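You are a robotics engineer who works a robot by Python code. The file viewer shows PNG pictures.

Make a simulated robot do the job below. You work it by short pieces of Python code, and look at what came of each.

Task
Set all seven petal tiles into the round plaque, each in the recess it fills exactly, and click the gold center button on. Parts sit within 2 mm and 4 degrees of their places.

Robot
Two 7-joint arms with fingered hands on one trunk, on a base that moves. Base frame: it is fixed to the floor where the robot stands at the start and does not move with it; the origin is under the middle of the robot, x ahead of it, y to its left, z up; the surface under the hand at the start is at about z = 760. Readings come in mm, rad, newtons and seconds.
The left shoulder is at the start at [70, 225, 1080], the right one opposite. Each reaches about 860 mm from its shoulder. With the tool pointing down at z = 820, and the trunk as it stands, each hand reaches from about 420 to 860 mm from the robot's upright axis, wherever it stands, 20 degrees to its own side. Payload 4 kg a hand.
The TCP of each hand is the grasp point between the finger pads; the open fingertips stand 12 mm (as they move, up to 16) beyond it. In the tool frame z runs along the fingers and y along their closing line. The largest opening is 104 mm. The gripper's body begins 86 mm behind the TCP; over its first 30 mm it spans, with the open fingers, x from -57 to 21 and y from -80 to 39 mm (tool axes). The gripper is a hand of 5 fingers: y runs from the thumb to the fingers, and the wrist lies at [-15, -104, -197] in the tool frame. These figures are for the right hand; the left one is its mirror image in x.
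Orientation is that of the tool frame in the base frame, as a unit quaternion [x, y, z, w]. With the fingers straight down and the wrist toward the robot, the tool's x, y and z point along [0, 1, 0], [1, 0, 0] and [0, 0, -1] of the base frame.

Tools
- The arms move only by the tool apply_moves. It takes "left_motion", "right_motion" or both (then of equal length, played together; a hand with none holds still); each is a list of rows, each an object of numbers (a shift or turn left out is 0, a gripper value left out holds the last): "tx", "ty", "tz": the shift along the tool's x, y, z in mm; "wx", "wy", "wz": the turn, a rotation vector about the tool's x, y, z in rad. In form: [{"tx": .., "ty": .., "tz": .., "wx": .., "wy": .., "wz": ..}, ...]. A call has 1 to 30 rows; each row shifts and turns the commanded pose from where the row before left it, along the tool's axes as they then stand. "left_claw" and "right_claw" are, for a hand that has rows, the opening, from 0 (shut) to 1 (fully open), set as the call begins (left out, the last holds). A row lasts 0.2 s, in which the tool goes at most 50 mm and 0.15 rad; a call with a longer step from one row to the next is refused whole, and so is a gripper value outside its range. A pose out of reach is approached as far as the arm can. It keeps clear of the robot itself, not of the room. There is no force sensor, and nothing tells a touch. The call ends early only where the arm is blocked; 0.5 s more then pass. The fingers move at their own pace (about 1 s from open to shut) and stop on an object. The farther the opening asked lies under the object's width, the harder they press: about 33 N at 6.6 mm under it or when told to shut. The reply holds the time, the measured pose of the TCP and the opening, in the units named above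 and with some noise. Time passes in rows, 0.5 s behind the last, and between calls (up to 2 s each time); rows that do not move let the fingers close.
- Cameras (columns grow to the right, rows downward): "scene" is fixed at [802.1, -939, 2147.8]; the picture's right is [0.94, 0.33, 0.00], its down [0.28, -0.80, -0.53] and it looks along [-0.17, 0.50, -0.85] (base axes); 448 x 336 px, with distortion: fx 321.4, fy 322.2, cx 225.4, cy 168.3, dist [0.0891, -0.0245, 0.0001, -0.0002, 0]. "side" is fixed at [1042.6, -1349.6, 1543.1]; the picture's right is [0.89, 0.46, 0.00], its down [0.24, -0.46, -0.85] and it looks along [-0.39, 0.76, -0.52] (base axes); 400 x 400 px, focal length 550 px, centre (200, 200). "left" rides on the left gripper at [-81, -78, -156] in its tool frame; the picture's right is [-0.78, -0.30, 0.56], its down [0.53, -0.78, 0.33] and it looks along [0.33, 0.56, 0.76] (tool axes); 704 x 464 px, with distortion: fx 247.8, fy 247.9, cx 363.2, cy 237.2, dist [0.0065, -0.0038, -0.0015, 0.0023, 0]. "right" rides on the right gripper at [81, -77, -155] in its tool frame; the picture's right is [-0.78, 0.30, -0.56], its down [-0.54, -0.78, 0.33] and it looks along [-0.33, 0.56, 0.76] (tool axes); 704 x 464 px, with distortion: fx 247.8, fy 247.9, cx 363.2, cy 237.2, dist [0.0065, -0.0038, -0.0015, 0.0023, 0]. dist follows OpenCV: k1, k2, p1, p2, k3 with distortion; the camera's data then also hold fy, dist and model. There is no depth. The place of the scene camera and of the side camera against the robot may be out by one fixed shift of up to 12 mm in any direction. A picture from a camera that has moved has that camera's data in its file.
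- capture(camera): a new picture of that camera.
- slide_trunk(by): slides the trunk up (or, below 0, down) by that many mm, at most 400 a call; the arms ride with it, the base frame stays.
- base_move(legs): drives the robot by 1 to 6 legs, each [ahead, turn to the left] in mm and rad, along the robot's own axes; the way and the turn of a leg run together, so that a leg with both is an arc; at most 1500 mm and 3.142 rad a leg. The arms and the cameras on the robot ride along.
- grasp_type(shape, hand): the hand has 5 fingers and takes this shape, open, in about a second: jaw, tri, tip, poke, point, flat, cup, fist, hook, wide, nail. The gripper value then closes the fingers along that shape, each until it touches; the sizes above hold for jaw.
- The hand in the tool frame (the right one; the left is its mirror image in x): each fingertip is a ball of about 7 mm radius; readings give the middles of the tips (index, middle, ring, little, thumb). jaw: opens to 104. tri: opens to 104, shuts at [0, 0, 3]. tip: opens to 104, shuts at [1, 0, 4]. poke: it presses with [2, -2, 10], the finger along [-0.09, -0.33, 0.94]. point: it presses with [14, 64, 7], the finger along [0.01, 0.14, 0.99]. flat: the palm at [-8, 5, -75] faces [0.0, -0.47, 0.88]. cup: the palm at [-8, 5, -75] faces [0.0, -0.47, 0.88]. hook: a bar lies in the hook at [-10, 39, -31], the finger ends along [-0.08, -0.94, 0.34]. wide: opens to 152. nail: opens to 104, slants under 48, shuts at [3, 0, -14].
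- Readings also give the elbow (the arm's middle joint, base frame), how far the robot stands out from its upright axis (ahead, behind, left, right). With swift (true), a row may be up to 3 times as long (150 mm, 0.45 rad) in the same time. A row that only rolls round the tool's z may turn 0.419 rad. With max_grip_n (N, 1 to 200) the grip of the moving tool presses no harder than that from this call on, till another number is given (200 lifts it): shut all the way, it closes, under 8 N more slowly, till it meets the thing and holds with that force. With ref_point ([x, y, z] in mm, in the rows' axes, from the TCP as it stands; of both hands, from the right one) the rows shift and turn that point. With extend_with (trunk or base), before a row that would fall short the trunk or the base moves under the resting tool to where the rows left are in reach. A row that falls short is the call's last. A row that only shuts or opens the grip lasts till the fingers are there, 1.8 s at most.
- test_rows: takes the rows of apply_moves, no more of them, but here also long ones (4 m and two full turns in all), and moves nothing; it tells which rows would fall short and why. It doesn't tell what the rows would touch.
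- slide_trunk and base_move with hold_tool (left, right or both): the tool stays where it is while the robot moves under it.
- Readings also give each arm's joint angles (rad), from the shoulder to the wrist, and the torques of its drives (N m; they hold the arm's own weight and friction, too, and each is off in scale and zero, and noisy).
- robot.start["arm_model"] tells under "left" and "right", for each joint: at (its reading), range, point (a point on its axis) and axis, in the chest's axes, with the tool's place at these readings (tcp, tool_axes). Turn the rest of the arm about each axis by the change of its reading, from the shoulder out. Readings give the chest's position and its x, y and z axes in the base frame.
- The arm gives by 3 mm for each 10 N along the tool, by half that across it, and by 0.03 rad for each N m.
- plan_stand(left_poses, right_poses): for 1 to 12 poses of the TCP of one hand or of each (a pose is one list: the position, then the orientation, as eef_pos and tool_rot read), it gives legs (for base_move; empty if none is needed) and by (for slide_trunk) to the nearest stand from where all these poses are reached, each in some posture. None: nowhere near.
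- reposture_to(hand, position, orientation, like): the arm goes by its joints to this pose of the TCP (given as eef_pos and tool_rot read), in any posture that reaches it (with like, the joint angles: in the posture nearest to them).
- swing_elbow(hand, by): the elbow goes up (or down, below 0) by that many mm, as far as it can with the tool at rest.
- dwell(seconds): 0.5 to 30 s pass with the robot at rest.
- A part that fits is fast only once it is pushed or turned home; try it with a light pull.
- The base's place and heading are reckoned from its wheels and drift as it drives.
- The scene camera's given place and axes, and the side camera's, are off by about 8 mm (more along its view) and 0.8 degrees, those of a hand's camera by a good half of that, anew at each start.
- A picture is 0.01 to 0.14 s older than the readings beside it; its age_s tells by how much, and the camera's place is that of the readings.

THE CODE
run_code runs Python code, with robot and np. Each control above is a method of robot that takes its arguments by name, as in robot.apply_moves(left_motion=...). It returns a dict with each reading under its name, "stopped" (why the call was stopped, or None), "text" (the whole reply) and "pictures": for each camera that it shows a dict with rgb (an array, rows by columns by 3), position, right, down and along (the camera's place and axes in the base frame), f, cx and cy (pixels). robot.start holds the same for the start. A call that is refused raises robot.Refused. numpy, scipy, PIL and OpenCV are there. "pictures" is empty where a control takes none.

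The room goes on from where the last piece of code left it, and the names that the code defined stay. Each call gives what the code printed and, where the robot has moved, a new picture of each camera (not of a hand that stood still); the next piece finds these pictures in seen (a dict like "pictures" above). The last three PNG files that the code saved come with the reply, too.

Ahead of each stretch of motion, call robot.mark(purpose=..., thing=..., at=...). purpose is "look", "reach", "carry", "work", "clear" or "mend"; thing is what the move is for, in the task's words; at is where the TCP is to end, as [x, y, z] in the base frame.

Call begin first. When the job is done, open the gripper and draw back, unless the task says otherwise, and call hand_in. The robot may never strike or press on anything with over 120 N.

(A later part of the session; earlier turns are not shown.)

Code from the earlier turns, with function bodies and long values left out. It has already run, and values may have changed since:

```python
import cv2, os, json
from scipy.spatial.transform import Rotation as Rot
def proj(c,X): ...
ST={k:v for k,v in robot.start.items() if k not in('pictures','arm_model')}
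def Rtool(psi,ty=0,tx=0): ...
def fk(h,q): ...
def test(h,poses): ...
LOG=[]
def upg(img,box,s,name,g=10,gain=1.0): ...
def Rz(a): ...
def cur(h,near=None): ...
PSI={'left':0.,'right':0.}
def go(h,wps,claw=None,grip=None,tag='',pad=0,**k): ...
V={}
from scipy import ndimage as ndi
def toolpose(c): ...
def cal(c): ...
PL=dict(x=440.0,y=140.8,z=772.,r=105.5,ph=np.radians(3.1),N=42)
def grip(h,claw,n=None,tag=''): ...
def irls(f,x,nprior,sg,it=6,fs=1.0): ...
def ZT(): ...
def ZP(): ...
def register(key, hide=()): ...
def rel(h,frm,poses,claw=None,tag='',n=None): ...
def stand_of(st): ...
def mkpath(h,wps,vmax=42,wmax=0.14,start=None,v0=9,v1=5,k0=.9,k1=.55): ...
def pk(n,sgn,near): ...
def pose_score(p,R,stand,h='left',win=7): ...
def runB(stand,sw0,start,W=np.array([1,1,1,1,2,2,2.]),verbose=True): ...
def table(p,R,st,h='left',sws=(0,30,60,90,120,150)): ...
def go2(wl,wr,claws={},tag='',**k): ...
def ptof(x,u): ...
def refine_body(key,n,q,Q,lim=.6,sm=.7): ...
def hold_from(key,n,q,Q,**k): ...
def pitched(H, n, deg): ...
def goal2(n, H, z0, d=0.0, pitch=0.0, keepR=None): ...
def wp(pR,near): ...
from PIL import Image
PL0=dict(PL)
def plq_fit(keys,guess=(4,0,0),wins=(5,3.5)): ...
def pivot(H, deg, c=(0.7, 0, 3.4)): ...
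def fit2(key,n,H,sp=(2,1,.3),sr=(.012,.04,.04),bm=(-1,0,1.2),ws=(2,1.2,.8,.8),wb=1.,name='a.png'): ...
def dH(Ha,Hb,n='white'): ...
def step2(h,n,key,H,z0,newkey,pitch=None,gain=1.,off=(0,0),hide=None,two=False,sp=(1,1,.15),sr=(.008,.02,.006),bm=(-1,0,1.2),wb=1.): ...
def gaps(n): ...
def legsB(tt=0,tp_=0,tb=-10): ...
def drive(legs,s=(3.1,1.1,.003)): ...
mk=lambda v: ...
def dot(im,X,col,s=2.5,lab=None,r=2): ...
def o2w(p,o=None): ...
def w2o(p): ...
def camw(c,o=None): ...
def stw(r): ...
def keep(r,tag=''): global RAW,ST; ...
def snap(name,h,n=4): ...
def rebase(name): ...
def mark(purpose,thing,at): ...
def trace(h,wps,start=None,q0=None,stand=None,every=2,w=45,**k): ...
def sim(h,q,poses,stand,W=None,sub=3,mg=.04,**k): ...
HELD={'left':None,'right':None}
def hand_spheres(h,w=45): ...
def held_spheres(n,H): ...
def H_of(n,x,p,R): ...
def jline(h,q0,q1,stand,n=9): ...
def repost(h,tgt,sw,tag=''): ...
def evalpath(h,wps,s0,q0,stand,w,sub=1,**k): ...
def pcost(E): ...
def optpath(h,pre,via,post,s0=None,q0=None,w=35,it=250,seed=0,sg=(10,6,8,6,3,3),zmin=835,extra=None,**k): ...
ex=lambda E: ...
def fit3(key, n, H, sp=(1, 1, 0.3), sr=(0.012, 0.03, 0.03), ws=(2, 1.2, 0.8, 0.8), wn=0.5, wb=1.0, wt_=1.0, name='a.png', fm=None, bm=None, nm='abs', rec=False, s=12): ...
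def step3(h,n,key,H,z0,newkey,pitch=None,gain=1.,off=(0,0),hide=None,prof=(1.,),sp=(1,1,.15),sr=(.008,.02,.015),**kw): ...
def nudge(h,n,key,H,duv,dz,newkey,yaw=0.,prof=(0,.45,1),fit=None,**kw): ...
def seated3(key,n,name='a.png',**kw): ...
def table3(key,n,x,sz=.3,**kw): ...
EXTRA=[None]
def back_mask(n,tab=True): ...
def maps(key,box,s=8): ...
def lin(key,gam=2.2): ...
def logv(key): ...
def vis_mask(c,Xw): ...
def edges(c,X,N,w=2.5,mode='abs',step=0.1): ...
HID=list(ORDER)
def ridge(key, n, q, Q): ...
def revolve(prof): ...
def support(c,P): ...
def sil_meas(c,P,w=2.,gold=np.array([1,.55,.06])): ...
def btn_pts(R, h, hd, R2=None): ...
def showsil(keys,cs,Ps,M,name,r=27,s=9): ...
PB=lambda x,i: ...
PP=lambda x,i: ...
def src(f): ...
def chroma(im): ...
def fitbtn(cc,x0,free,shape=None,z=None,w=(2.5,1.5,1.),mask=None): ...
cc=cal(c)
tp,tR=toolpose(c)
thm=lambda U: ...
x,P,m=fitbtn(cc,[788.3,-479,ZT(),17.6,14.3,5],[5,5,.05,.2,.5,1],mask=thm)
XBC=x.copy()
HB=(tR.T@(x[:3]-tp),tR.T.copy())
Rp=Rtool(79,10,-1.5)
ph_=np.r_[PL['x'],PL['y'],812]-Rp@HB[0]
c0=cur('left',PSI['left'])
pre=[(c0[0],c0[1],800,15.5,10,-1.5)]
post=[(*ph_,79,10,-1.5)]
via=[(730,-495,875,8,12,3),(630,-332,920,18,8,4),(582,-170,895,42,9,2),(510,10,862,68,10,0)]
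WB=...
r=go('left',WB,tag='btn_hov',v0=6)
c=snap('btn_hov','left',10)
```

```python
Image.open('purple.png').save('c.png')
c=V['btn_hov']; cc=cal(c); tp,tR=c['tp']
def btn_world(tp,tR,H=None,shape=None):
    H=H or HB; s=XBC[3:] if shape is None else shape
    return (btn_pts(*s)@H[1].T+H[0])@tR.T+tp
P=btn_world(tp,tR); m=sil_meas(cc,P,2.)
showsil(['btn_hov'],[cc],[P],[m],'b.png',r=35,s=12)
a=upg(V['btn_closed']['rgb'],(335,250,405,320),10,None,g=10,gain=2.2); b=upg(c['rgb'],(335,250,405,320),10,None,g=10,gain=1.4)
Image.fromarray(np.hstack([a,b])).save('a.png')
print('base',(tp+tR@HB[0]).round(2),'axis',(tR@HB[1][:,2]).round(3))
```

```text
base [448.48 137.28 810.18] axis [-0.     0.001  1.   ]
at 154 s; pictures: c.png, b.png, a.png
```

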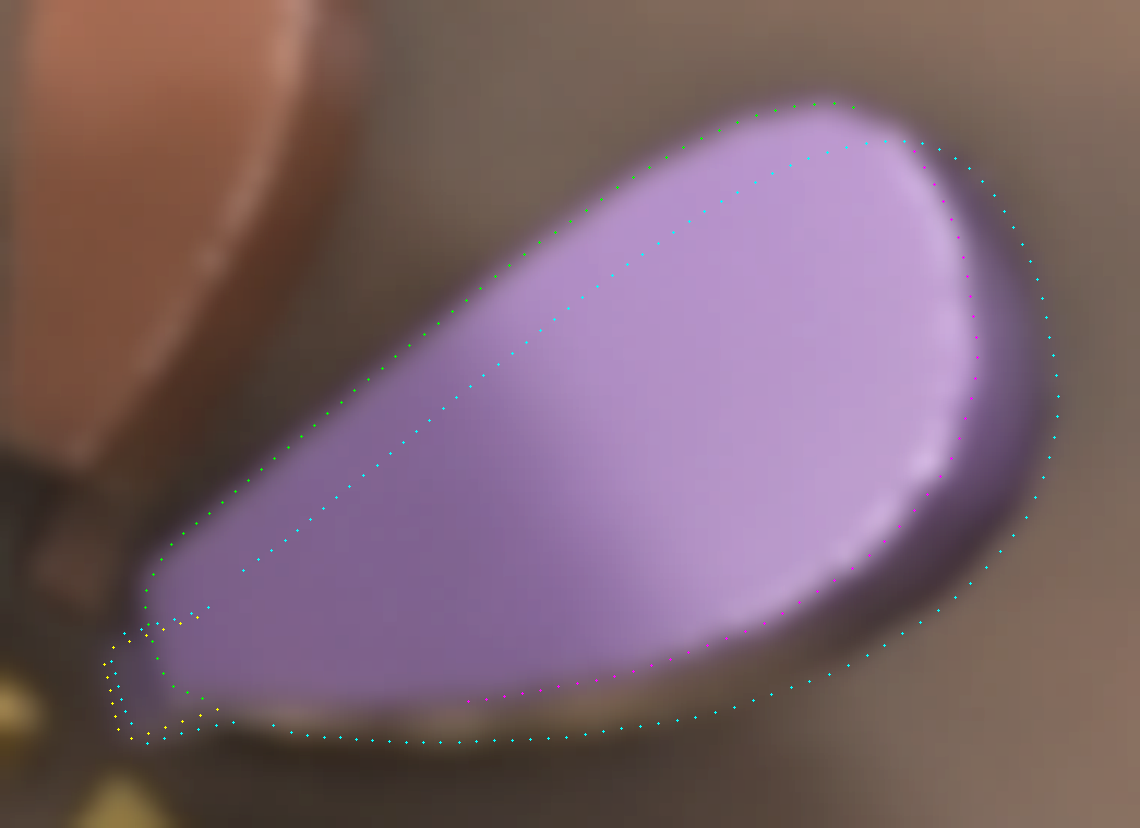

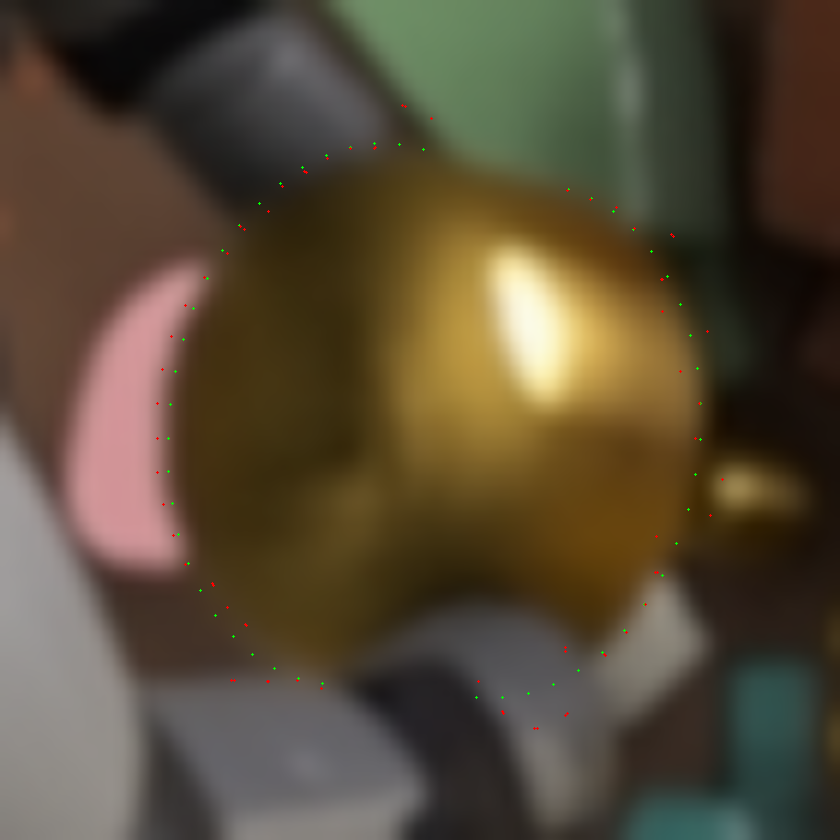

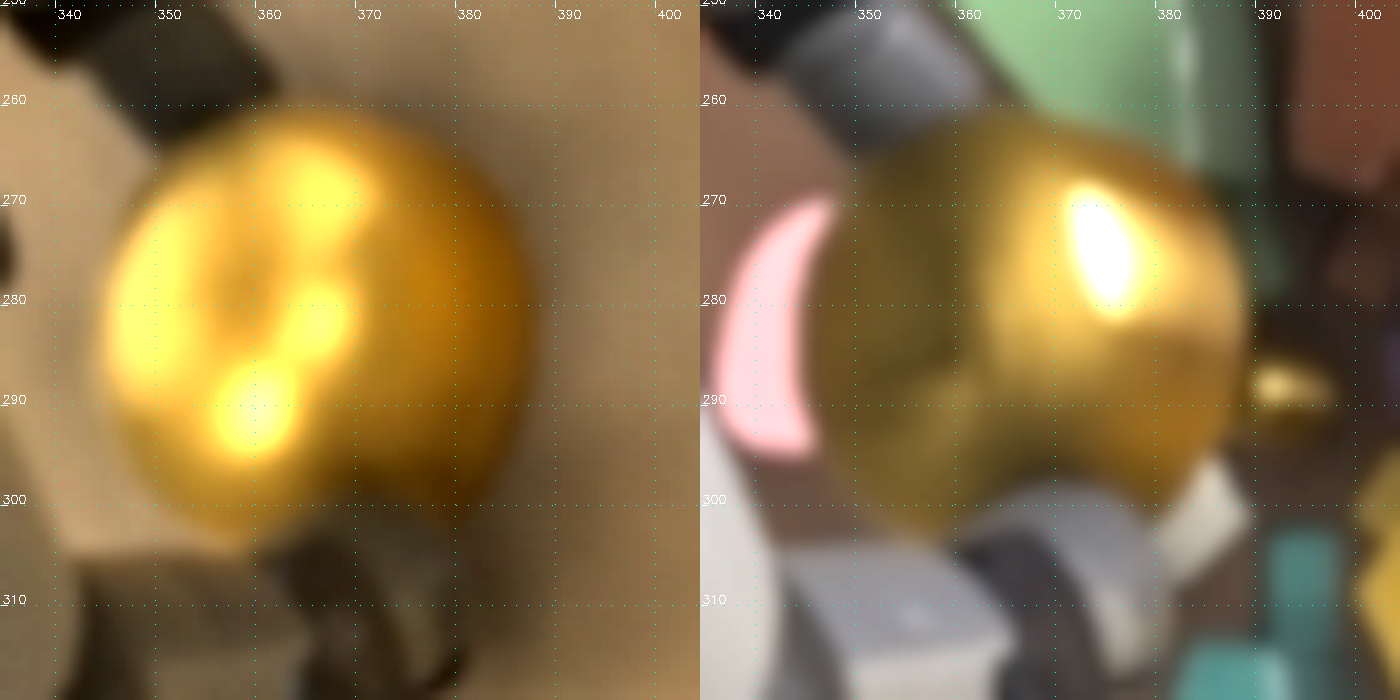

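```python
def btn_to(key,zb,steps,gain=1.,dxy=(0,0),tag=''):
    tp,tR=V[key]['tp']; b=tp+tR@HB[0]; d=np.r_[(np.array([PL['x'],PL['y']])+dxy-b[:2])*gain,zb-b[2]]; print('move',d.round(2))
    return rel('left',(tp,tR),[(tp+d*(a,a,c),tR) for a,c in steps],tag=tag)
def btn_look(key,n=8):
    c=snap(key,'left',n); register(key,HID); tp,tR=c['tp']; cc=cal(c); b=tp+tR@HB[0]
    print('base-peg',(b-(PL['x'],PL['y'],ZP())).round(2),'axis',(tR@HB[1][:,2]).round(3)); P=btn_world(tp,tR); m=sil_meas(cc,P,1.5); showsil([key],[cc],[P],[m],'b.png',r=40,s=11); return c
mark('carry','gold center button',(PL['x'],PL['y'],798))
r=btn_to('btn_hov',789.8,[(.6,.3),(1,.65),(1,.88),(1,1)],tag='btn_low')
c=btn_look('btn_low')
```

```text
move [ -1.77  -1.29 -20.38]
t 154.8 left [448.43 135.47 805.6   78.73  10.18  -1.54] grip 30.1 idx [ 0.2 20.8  3.4] thumb [ -0.3 -23.7   3.1] swivel 161 [160.] ['bowl'] q [0.003, 1.62, -1.335, 1.73, 0.391, -0.864, 2.581] tau [0.76, 15.18, 2.53, -0.33, -0.22, -0.71, 0.01] chest [221.5, -488.4, 1305.5]
btn_low 32 studs rms 0.12 [-0.309  0.529  0.852 -0.002 -0.002  0.001]
  view shift [-0.13  0.15  0.48] [-0.06 -0.05  0.04]
base-peg [ 1.18 -0.88 14.15] axis [-0.001  0.     1.   ]
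at 155 s; pictures: scene, left, side, b.png
```

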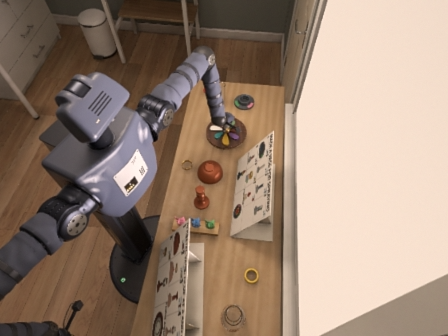

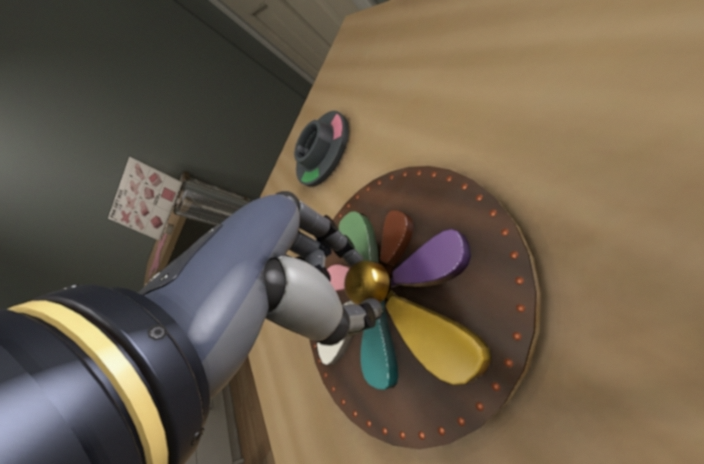

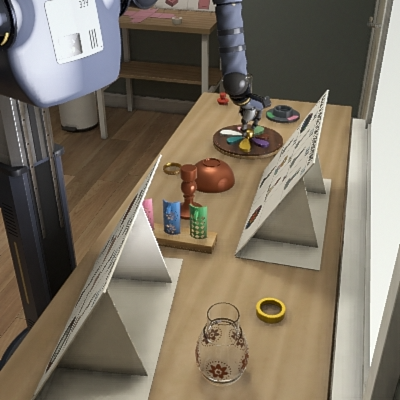

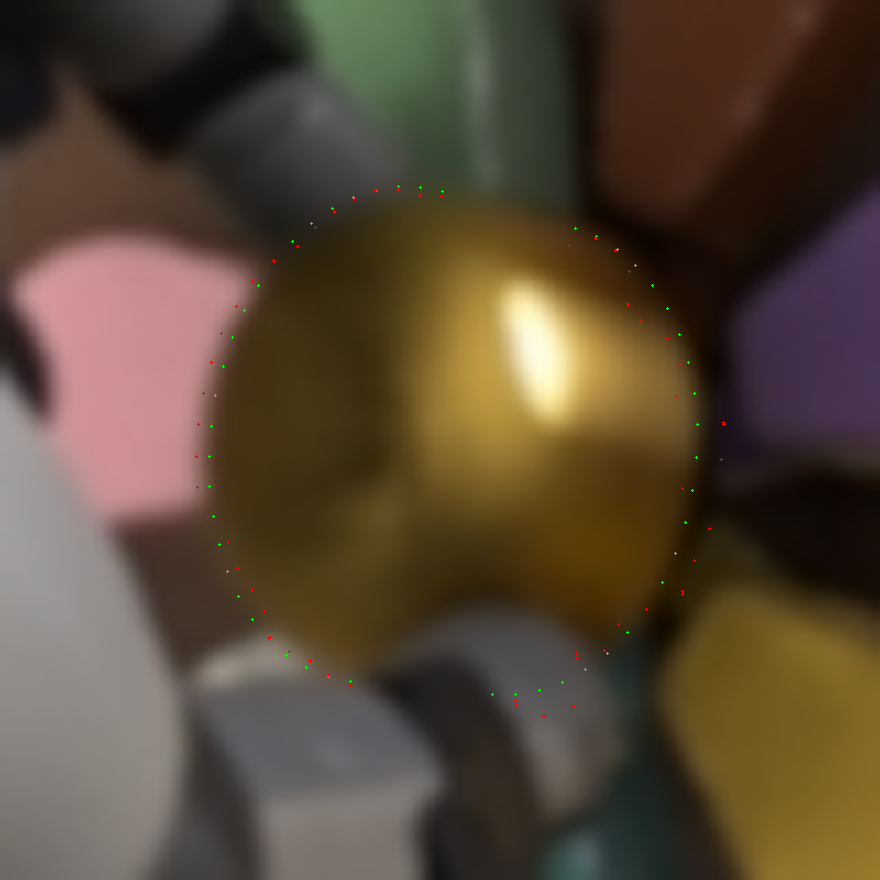

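```python
print([(t,s['left_grip_width']) for t,s in LOG if t.startswith(('pur','brn','btn','teal'))])
for k in ('btn_closed','btn_hov','btn_low'): print(k,[r.get('left_grip_width') for r in V[k]['rs']][:10])
ims=[]
for k in ('btn_at2','btn_closed','btn_hov','btn_low'):
    L=(np.clip(V[k]['rgbf'],1,None)/255)**2.2; B=L[250:320,335:405,2]; B=cv2.resize(B,None,fx=8,fy=8,interpolation=cv2.INTER_CUBIC)
    G=np.hypot(*np.gradient(ndi.gaussian_filter(B,3))); N=ndi.maximum_filter(G,41); im=np.repeat((np.clip(G/(N+2e-5),0,1)**2*255).astype(np.uint8)[...,None],3,2).copy()
    tp,tR=V[k].get('tp') or toolpose(V[k]); u=support(cal(V[k]),btn_world(tp,tR))[1]
    for p in u: cv2.circle(im,(int((p[0]-335+.5)*8),int((p[1]-250+.5)*8)),2,(255,0,0),-1)
    ims.append(im)
Image.fromarray(np.vstack([np.hstack(ims[:2]),np.hstack(ims[2:])])).save('a.png')
```

```text
[('teal_pre', 43.1), ('teal_pre2', 43.1), ('teal_at', 43.1), ('teal_closed', 23.1), ('teal_hov', 23.0), ('teal_low', 23.0), ('teal_low2', 23.0), ('teal_in', 23.0), ('teal_in2', 22.6), ('teal_rel', 31.1), ('brn_pre', 31.4), ('brn_at', 38.7), ('brn_closed', 22.7), ('brn_hov', 22.6), ('brn_low', 22.6), ('brn_in', 22.6), ('brn_rel', 31.5), ('pur_pre', 31.6), ('pur_at', 45.5), ('pur_at2', 45.5), ('pur_closed', 27.4), ('pur_hov', 26.5), ('pur_low', 26.5), ('pur_in', 26.5), ('pur_rel', 38.1), ('btn_pre', 40.2), ('btn_at', 53.1), ('btn_at2', 53.1), ('btn_closed', 31.8), ('btn_hov', 30.5), ('btn_low', 30.1)]
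btn_closed [None, None, None, None, None, None, None, None]
btn_hov [None, None, None, None, None, None, None, None, None, None]
btn_low [None, None, None, None, None, None, None, None]
at 155 s; pictures: a.png
```

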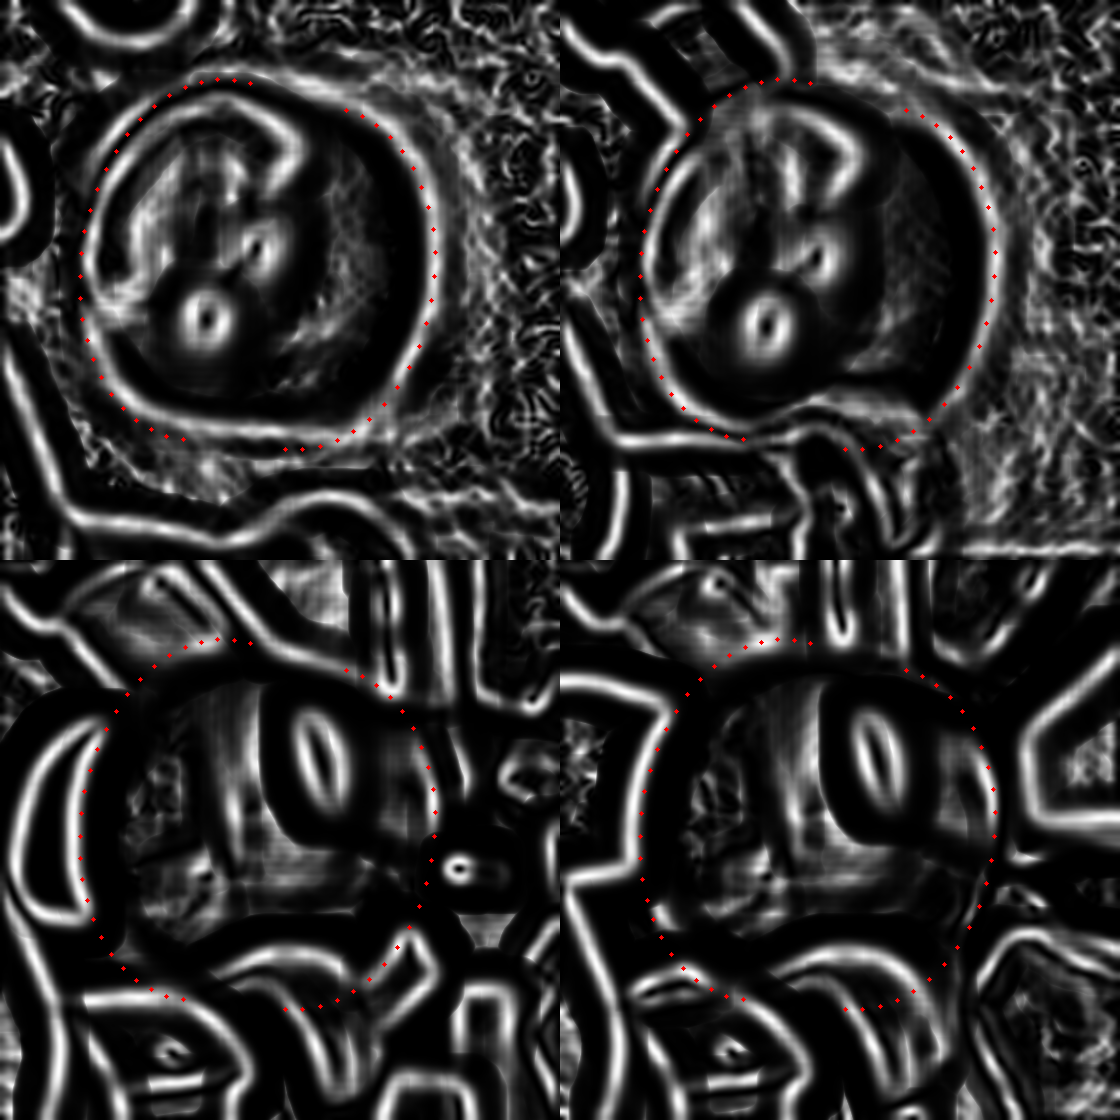

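```python
r=btn_to('btn_low',ZP()+11.2,[(1,.6),(1,1)],gain=.8,tag='btn_low2')
c=btn_look('btn_low2')
```

```text
move [-0.95  0.71 -2.95]
t 155.3 left [446.23 134.77 803.3   78.73  10.18  -1.54] grip 30.1 idx [ 0.2 20.8  3.4] thumb [ -0.3 -23.7   3.1] swivel 161 [158.] ['bowl'] q [0.0, 1.611, -1.339, 1.723, 0.384, -0.862, 2.588] tau [0.71, 15.73, 2.53, -0.75, -0.3, -0.82, 0.05] chest [221.5, -488.3, 1305.5]
btn_low2 32 studs rms 0.12 [ 0.215  0.914  0.633 -0.003 -0.001 -0.001]
  view shift [0.42 0.62 0.29] [-0.08 -0.02 -0.05]
base-peg [-0.5  -0.81 10.94] axis [-0.001  0.001  1.   ]
at 155 s; pictures: scene, left, side, b.png
```

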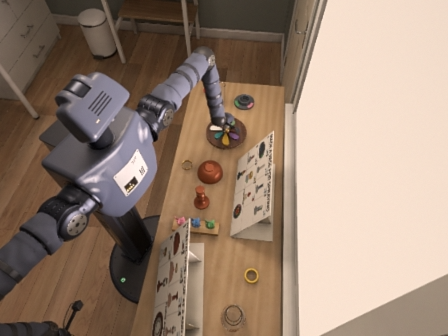

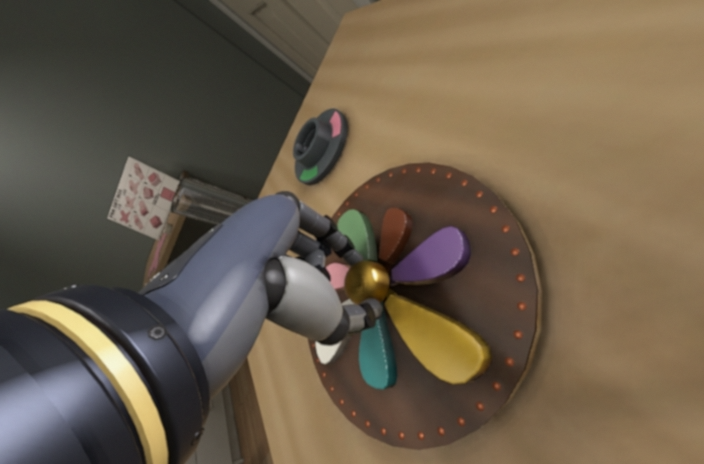

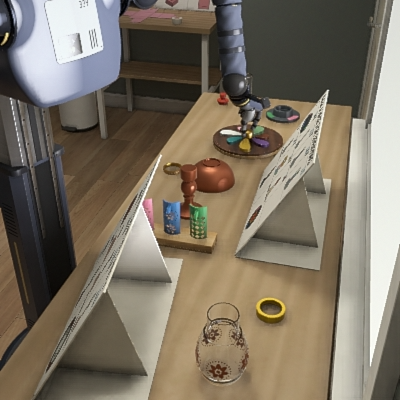

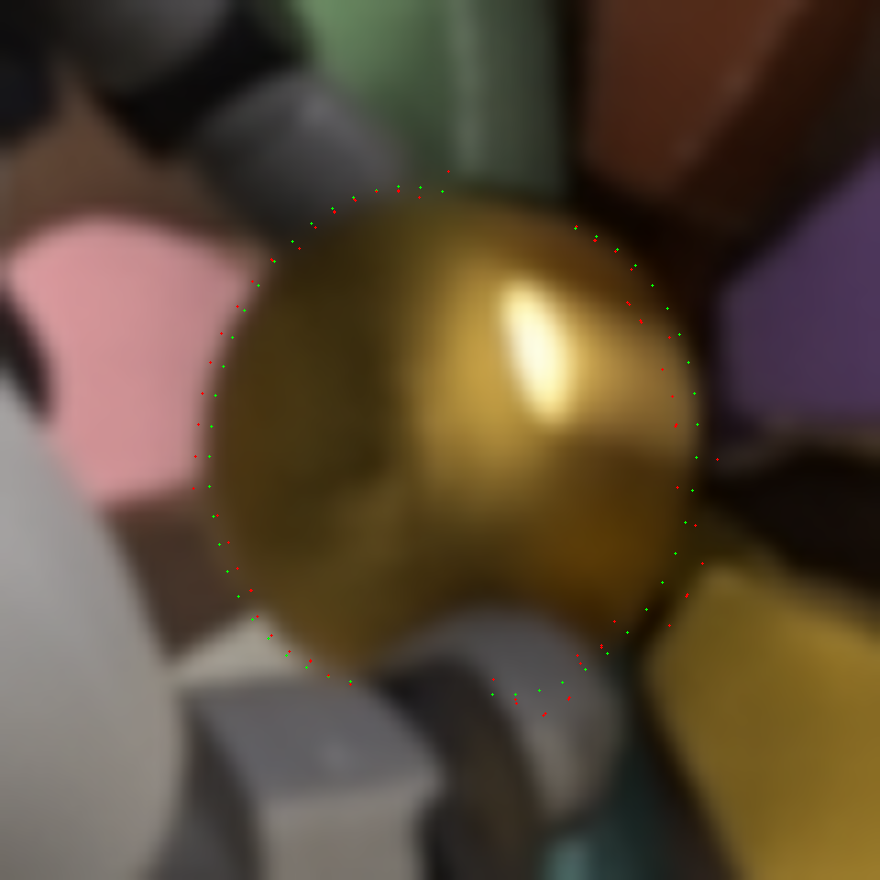

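```python
r=btn_to('btn_low2',ZP()+6.8,[(1,.1),(1,.5),(1,1)],gain=.75,tag='btn_in')
c=btn_look('btn_in')
xx=plq_fit(['btn_in'],guess=(PL['x']-PL0['x'],PL['y']-PL0['y'],PL['ph']-PL0['ph']))
a=upg(V['btn_low2']['rgb'],(325,240,415,330),8,None,g=10,gain=1.6); b=upg(c['rgb'],(325,240,415,330),8,None,g=10,gain=1.6)
Image.fromarray(np.hstack([a,b])).save('a.png')
```

```text
move [ 0.38  0.61 -4.14]
t 156.1 left [446.63 138.27 799.6   78.62   9.97  -1.66] grip 30.1 idx [ 0.2 20.8  3.4] thumb [ -0.3 -23.7   3.1] swivel 161 [156.] ['bowl'] q [0.0, 1.6, -1.339, 1.709, 0.382, -0.859, 2.588] tau [0.61, 14.62, 2.47, -0.37, -0.28, -0.73, 0.08] chest [221.5, -488.7, 1305.5]
btn_in 31 studs rms 0.14 [ 0.053 -0.531  0.495 -0.002 -0.001  0.001]
  view shift [ 0.2  -0.89  0.15] [-0.06 -0.04  0.02]
base-peg [-0.5   0.44  8.  ] axis [-0.001 -0.001  1.   ]
['btn_in'] [31] [13.68  1.22] 0.79 rms px 0.1
at 156 s; pictures: scene, side, b.png, a.png
```

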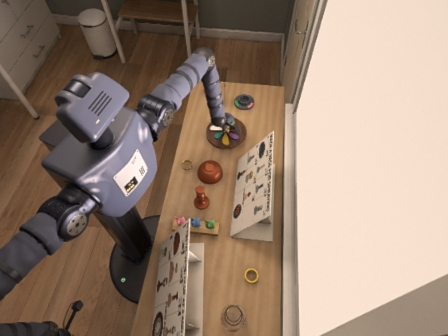

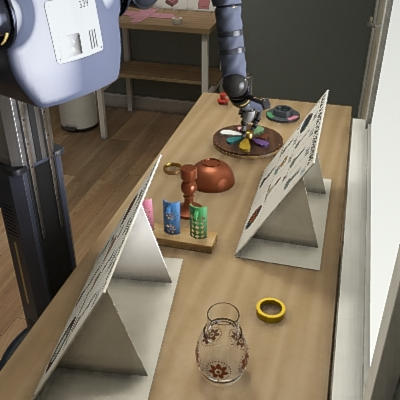

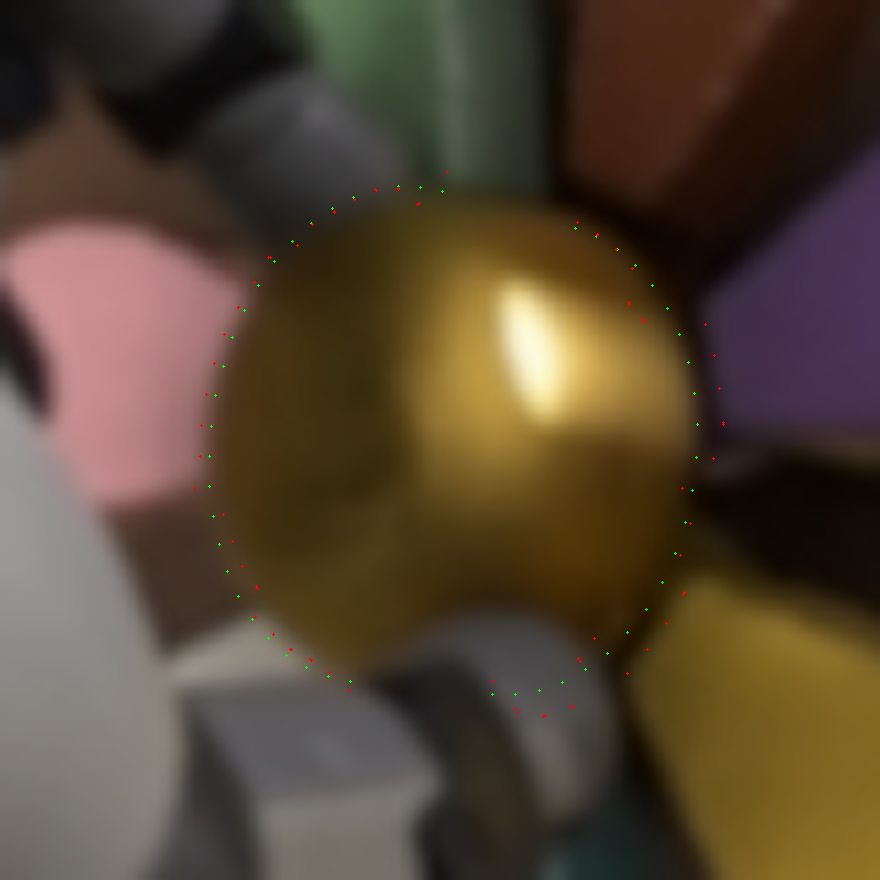

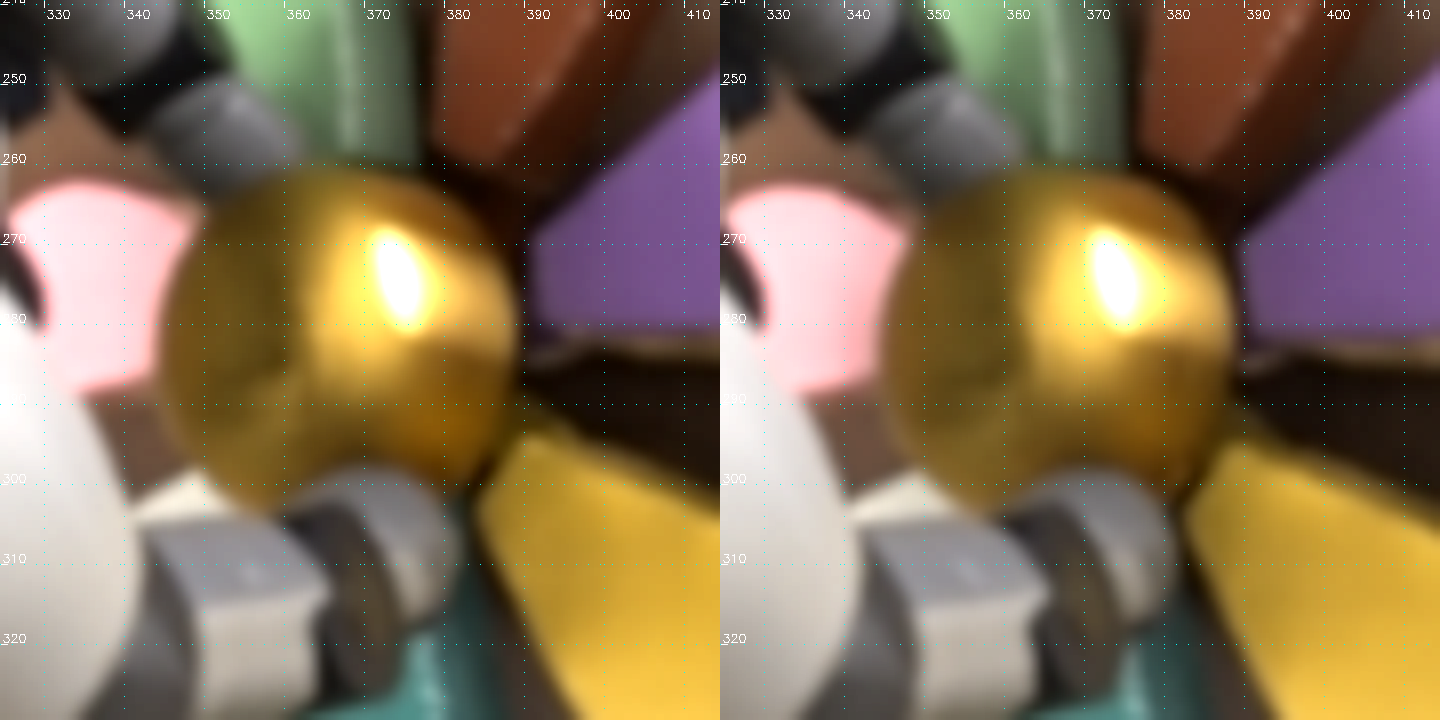

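```python
def gimg(k,box=(335,250,405,320),s=9):
    I=V[k]['rgbf'][box[1]:box[3],box[0]:box[2]]; I=cv2.resize(I,None,fx=s,fy=s,interpolation=cv2.INTER_CUBIC); I=np.sqrt(np.clip(I,0,None))
    G=np.sqrt(sum(np.hypot(*np.gradient(ndi.gaussian_filter(I[...,j],3)))**2 for j in range(3))); N=ndi.maximum_filter(G,31); return (np.clip(G/(N+.01),0,1)**3*255).astype(np.uint8)
g0,g1=gimg('btn_low2'),gimg('btn_in'); 
A,B=[V[k]['rgbf'][250:320,335:405] for k in ('btn_low2','btn_in')]
D=cv2.resize(np.clip(128+(B-A)*5,0,255).astype(np.uint8),None,fx=9,fy=9,interpolation=cv2.INTER_CUBIC)
Image.fromarray(np.hstack([np.dstack([g0,g1,g1]),D])).save('a.png')
ims=[]
tp,tR=V['btn_in']['tp']; cc=cal(V['btn_in'])
def Hrot(a,b=0):
    Q=Rot.from_euler('yx',[a,b],degrees=True).as_matrix(); o=np.array([0,-1.2,3.2]); return (o+Q@(HB[0]-o),Q@HB[1])
for k in ('btn_low2','btn_in'):
    im=cv2.resize((np.clip(V[k]['rgbf'][250:320,335:405]/255,0,1)**.6*255).astype(np.uint8),None,fx=10,fy=10,interpolation=cv2.INTER_CUBIC)
    for a,col in ((-8,(255,0,0)),(0,(0,255,0)),(8,(0,128,255))):
        u=proj(cc,btn_world(tp,tR,Hrot(a))); hull=cv2.convexHull(((u-(335,250)+.5)*10).astype(np.int32)); cv2.polylines(im,[hull],True,col,1)
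    ims.append(im)
Image.fromarray(np.hstack(ims)).save('b.png')
```

```text
at 156 s; pictures: a.png, b.png
```

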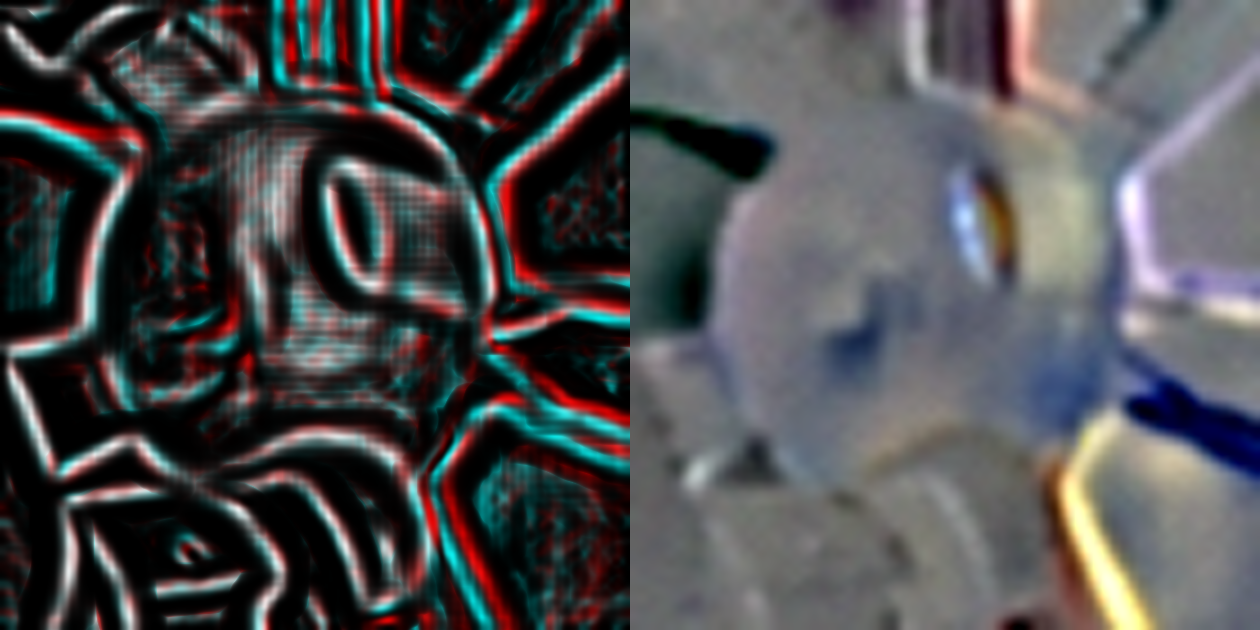

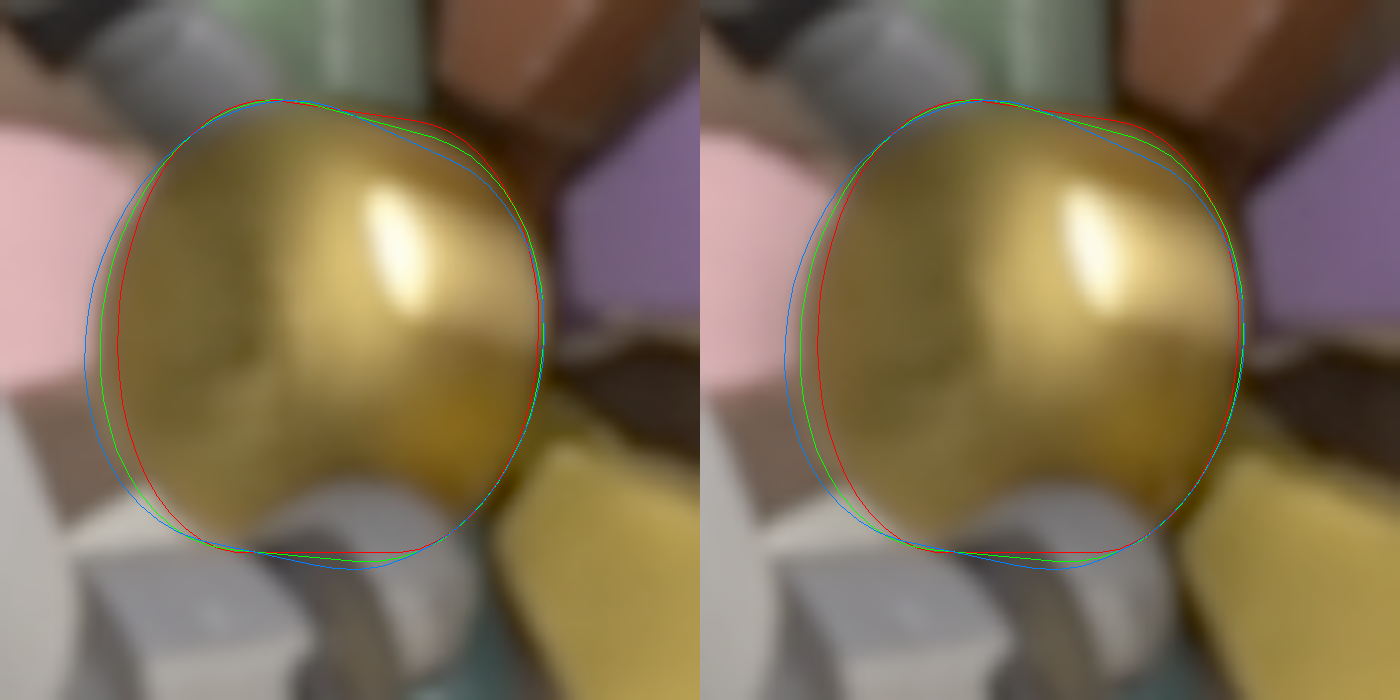

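```python
r=btn_to('btn_in',ZP()+5.2,[(1,.5),(1,1)],gain=.7,tag='btn_in2')
c=btn_look('btn_in2')
xx=plq_fit(['btn_in2'],guess=(PL['x']-PL0['x'],PL['y']-PL0['y'],PL['ph']-PL0['ph']))
def cmp2(k0,k1,name='a.png'):
    g0,g1=gimg(k0),gimg(k1); A,B=[V[k]['rgbf'][250:320,335:405] for k in (k0,k1)]
    D=cv2.resize(np.clip(128+(B-A)*5,0,255).astype(np.uint8),None,fx=9,fy=9,interpolation=cv2.INTER_CUBIC)
    Image.fromarray(np.hstack([np.dstack([g0,g1,g1]),D])).save(name)
cmp2('btn_in','btn_in2')
```

```text
move [ 0.35 -0.31 -2.8 ]
t 156.8 left [447.13 138.17 799.2   78.76   9.88  -1.92] grip 30.1 idx [ 0.2 20.8  3.4] thumb [ -0.3 -23.7   3.1] swivel 162 [155.] ['bowl'] q [0.0, 1.595, -1.337, 1.703, 0.377, -0.862, 2.592] tau [0.1, 12.45, 1.78, 0.23, -0.2, 0.25, 0.04] chest [220.1, -491.3, 1305.4]
btn_in2 31 studs rms 0.11 [ 0.345 -0.747  0.477  0.    -0.     0.   ]
  view shift [ 0.35 -0.71  0.48] [ 0.01 -0.01  0.02]
base-peg [0.06 0.43 7.56] axis [-0.005 -0.006  1.   ]
['btn_in2'] [31] [13.68  1.21] 0.8 rms px 0.08
at 157 s; pictures: scene, side, b.png, a.png
```

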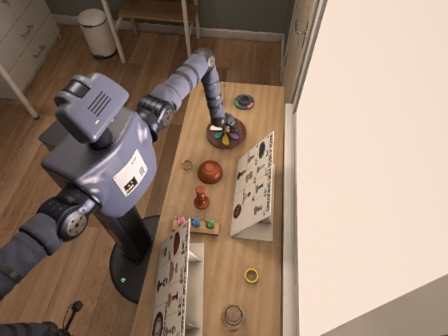

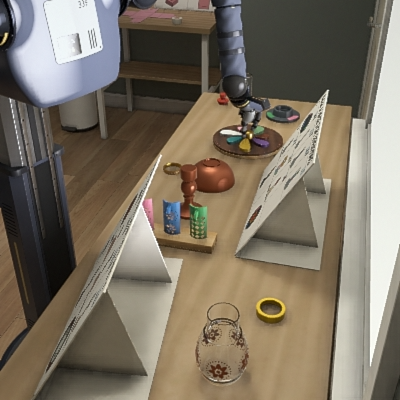

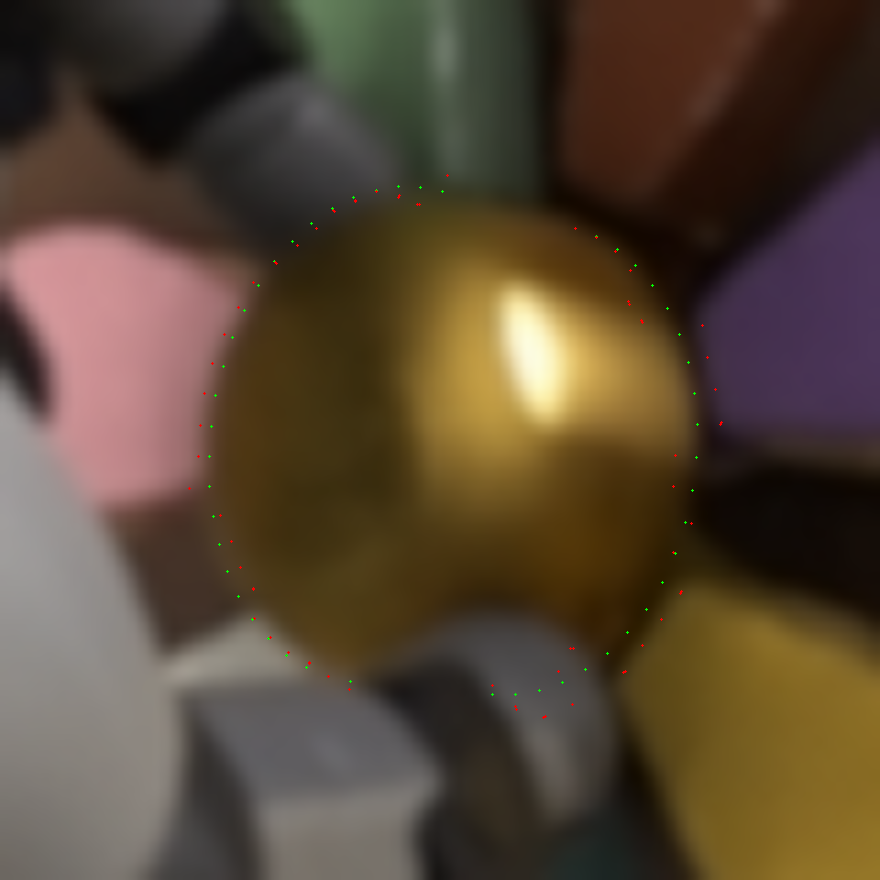

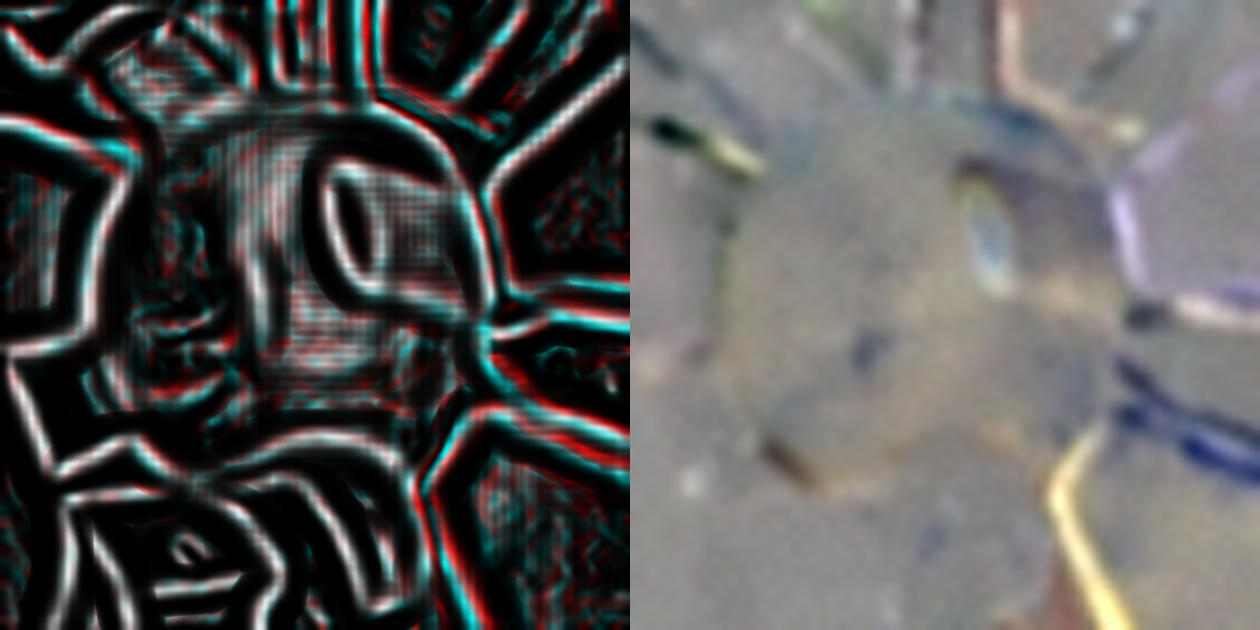

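```python
def flow(k0,k1,box):
    A,B=[np.log(V[k]['rgbf']+8) for k in (k0,k1)]; ys,xs=np.mgrid[box[1]:box[3],box[0]:box[2]].astype(float)
    def f(x):
        a=A[box[1]:box[3],box[0]:box[2]]; b=np.stack([ndi.map_coordinates(B[...,j],[ys+x[1],xs+x[0]],order=3) for j in range(3)],-1); return ((b-a-x[2]-x[3]*(xs-xs.mean())[...,None]-x[4]*(ys-ys.mean())[...,None])/.02).ravel()
    x,r,s=irls(f,np.zeros(5),0,[1,1,1,1,1]); return x[:2].round(2)
R_={'idx_mid':(332,236,350,252),'idx_tip':(344,248,358,260),'thumb_mid':(346,306,368,322),'thumb_tip':(366,297,380,316),'highlight':(368,266,381,283),'btn_left':(342,272,350,288),'btn_right':(383,272,389,283),'palm':(300,300,340,335)}
for k0,k1 in (('btn_hov','btn_low'),('btn_low','btn_low2'),('btn_low2','btn_in'),('btn_in','btn_in2')): print(k0,k1,{n:flow(k0,k1,b).tolist() for n,b in R_.items()})
cc=cal(V['btn_in2']); tp,tR=V['btn_in2']['tp']
for nm,p in (('idx',tp+tR@[0,21,3.4]),('btn',tp+tR@[0,0,3.]),('thumb',tp+tR@[0,-24,3.])): print(nm,'px per mm up/x/y(tool)',[(proj(cc,p+d)-proj(cc,p)).round(2).tolist() for d in (np.array([0,0,1.]),tR[:,0],tR[:,1])],(p-(PL['x'],PL['y'],ZP())).round(1))
q=np.array(ST['left_joint angles']); t,Q,pts,axs=fk('left',q); Rc=Rz(np.radians(stand_of(ST)[2]))
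for y in (-24,0,21):
    p=t+Q@[0,y,10]; print(y,(np.cross(axs,p-pts)[:,2]/1000).round(3))
tau=lambda k:np.array(V[k]['st']['left_joint torques']); print((tau('btn_in2')-(tau('btn_low')+tau('btn_low2'))/2).round(2),(tau('btn_in')-(tau('btn_low')+tau('btn_low2'))/2).round(2))
```

```text
btn_hov btn_low {'idx_mid': [-0.02, 0.03], 'idx_tip': [0.1, -0.08], 'thumb_mid': [-0.22, -0.19], 'thumb_tip': [-0.36, -0.08], 'highlight': [-0.29, -0.05], 'btn_left': [-0.1, -0.27], 'btn_right': [-0.19, 0.63], 'palm': [0.41, -1.05]}
btn_low btn_low2 {'idx_mid': [-0.02, 0.02], 'idx_tip': [-0.06, 0.03], 'thumb_mid': [-0.01, 0.02], 'thumb_tip': [-0.03, -0.03], 'highlight': [-0.04, -0.03], 'btn_left': [0.0, -0.27], 'btn_right': [-0.03, -0.15], 'palm': [0.02, -0.02]}
btn_low2 btn_in {'idx_mid': [0.01, 0.01], 'idx_tip': [0.06, -0.01], 'thumb_mid': [-0.12, 0.16], 'thumb_tip': [-0.15, 0.2], 'highlight': [-0.48, -0.15], 'btn_left': [0.32, 0.0], 'btn_right': [-0.38, -0.54], 'palm': [-0.05, 0.02]}
btn_in btn_in2 {'idx_mid': [-0.33, 0.2], 'idx_tip': [-0.33, 0.24], 'thumb_mid': [0.02, 0.04], 'thumb_tip': [0.03, 0.12], 'highlight': [0.05, 0.28], 'btn_left': [-0.19, -0.02], 'btn_right': [-0.01, -0.13], 'palm': [0.04, -0.05]}
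idx px per mm up/x/y(tool) [[-0.84, -0.23], [-0.9, 0.59], [-0.33, -0.97]] [ 4.1 21.8 19.8]
btn px per mm up/x/y(tool) [[-0.86, -0.17], [-0.96, 0.59], [-0.37, -1.09]] [-0.1  1.2 19.5]
thumb px per mm up/x/y(tool) [[-0.89, -0.08], [-1.05, 0.58], [-0.42, -1.25]] [ -4.9 -22.3  18.7]
-24 [ 0.061  0.404  0.061 -0.072 -0.018 -0.086 -0.001]
0 [ 0.062  0.428  0.062 -0.096 -0.024 -0.108  0.002]
21 [ 0.063  0.449  0.063 -0.116 -0.029 -0.126  0.005]
[-0.64 -3.01 -0.75  0.77  0.06  1.01  0.01] [-0.12 -0.84 -0.06  0.17 -0.02  0.03  0.05]
at 157 s; pictures: none, as the robot has not moved
```

```python
tp,tR=V['btn_in2']['tp']
mark('clear','gold center button',tp+(0,0,1))
r=rel('left',(tp,tR),[(tp+(0,-.2,1.7),tR)],tag='btn_ease')
r=grip('left',.43,tag='btn_rel')
c=snap('btn_rel','left',10); register('btn_rel',HID); cc=cal(c); tp,tR=c['tp']; print((tp-(PL['x'],PL['y'],ZP())).round(2))
xx=plq_fit(['btn_rel'],guess=(PL['x']-PL0['x'],PL['y']-PL0['y'],PL['ph']-PL0['ph']))
def btn_over(key,zs=(0.6,4,7.5),name='b.png',shape=(17.7,15.3,5),s=12,r=36):
    cc=cal(V[key]); o=np.array([PL['x'],PL['y'],ZP()]); u0=proj(cc,o+(0,0,10)).astype(int)-r
    im=cv2.resize((np.clip(V[key]['rgbf'][u0[1]:u0[1]+2*r,u0[0]:u0[0]+2*r]/255,0,1)**.6*255).astype(np.uint8),None,fx=s,fy=s,interpolation=cv2.INTER_CUBIC); raw=im.copy()
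    for z,col in zip(zs,((0,255,0),(0,128,255),(255,0,0))):
        u=proj(cc,btn_pts(*shape)+o+(0,0,z)); cv2.polylines(im,[cv2.convexHull(((u-u0+.5)*s).astype(np.int32))],True,col,1)
    Image.fromarray(np.hstack([raw,im])).save(name)
btn_over('btn_rel')
```

```text
t 157.2 left [447.13 138.27 799.3   78.75   9.86  -1.8 ] grip 30.1 idx [ 0.2 20.8  3.4] thumb [ -0.3 -23.7   3.1] swivel 162 [156.] ['bowl'] q [-0.002, 1.599, -1.337, 1.707, 0.377, -0.86, 2.594] tau [0.32, 14.41, 2.29, 0.24, -0.12, -0.17, 0.03] chest [221.1, -490.5, 1304.7]
t 158.7 left [447.73 137.57 800.4   78.62   9.74  -1.69] grip 47.7 idx [-0.2 31.   4.2] thumb [ -0.3 -32.4   3.1] swivel 162 [157.] ['bowl'] q [-0.002, 1.599, -1.337, 1.707, 0.377, -0.86, 2.594] tau [1.24, 14.24, 2.34, 0.19, -0.2, -0.35, 0.09] chest [221.2, -490.4, 1304.8]
btn_rel 31 studs rms 0.13 [-0.316  0.221  0.56  -0.002 -0.001  0.001]
  view shift [-0.27 -0.13  0.28] [-0.04 -0.04  0.07]
[ 0.59  1.03 22.49]
['btn_rel'] [31] [13.69  1.22] 0.79 rms px 0.09
at 159 s; pictures: scene, left, side, b.png
```

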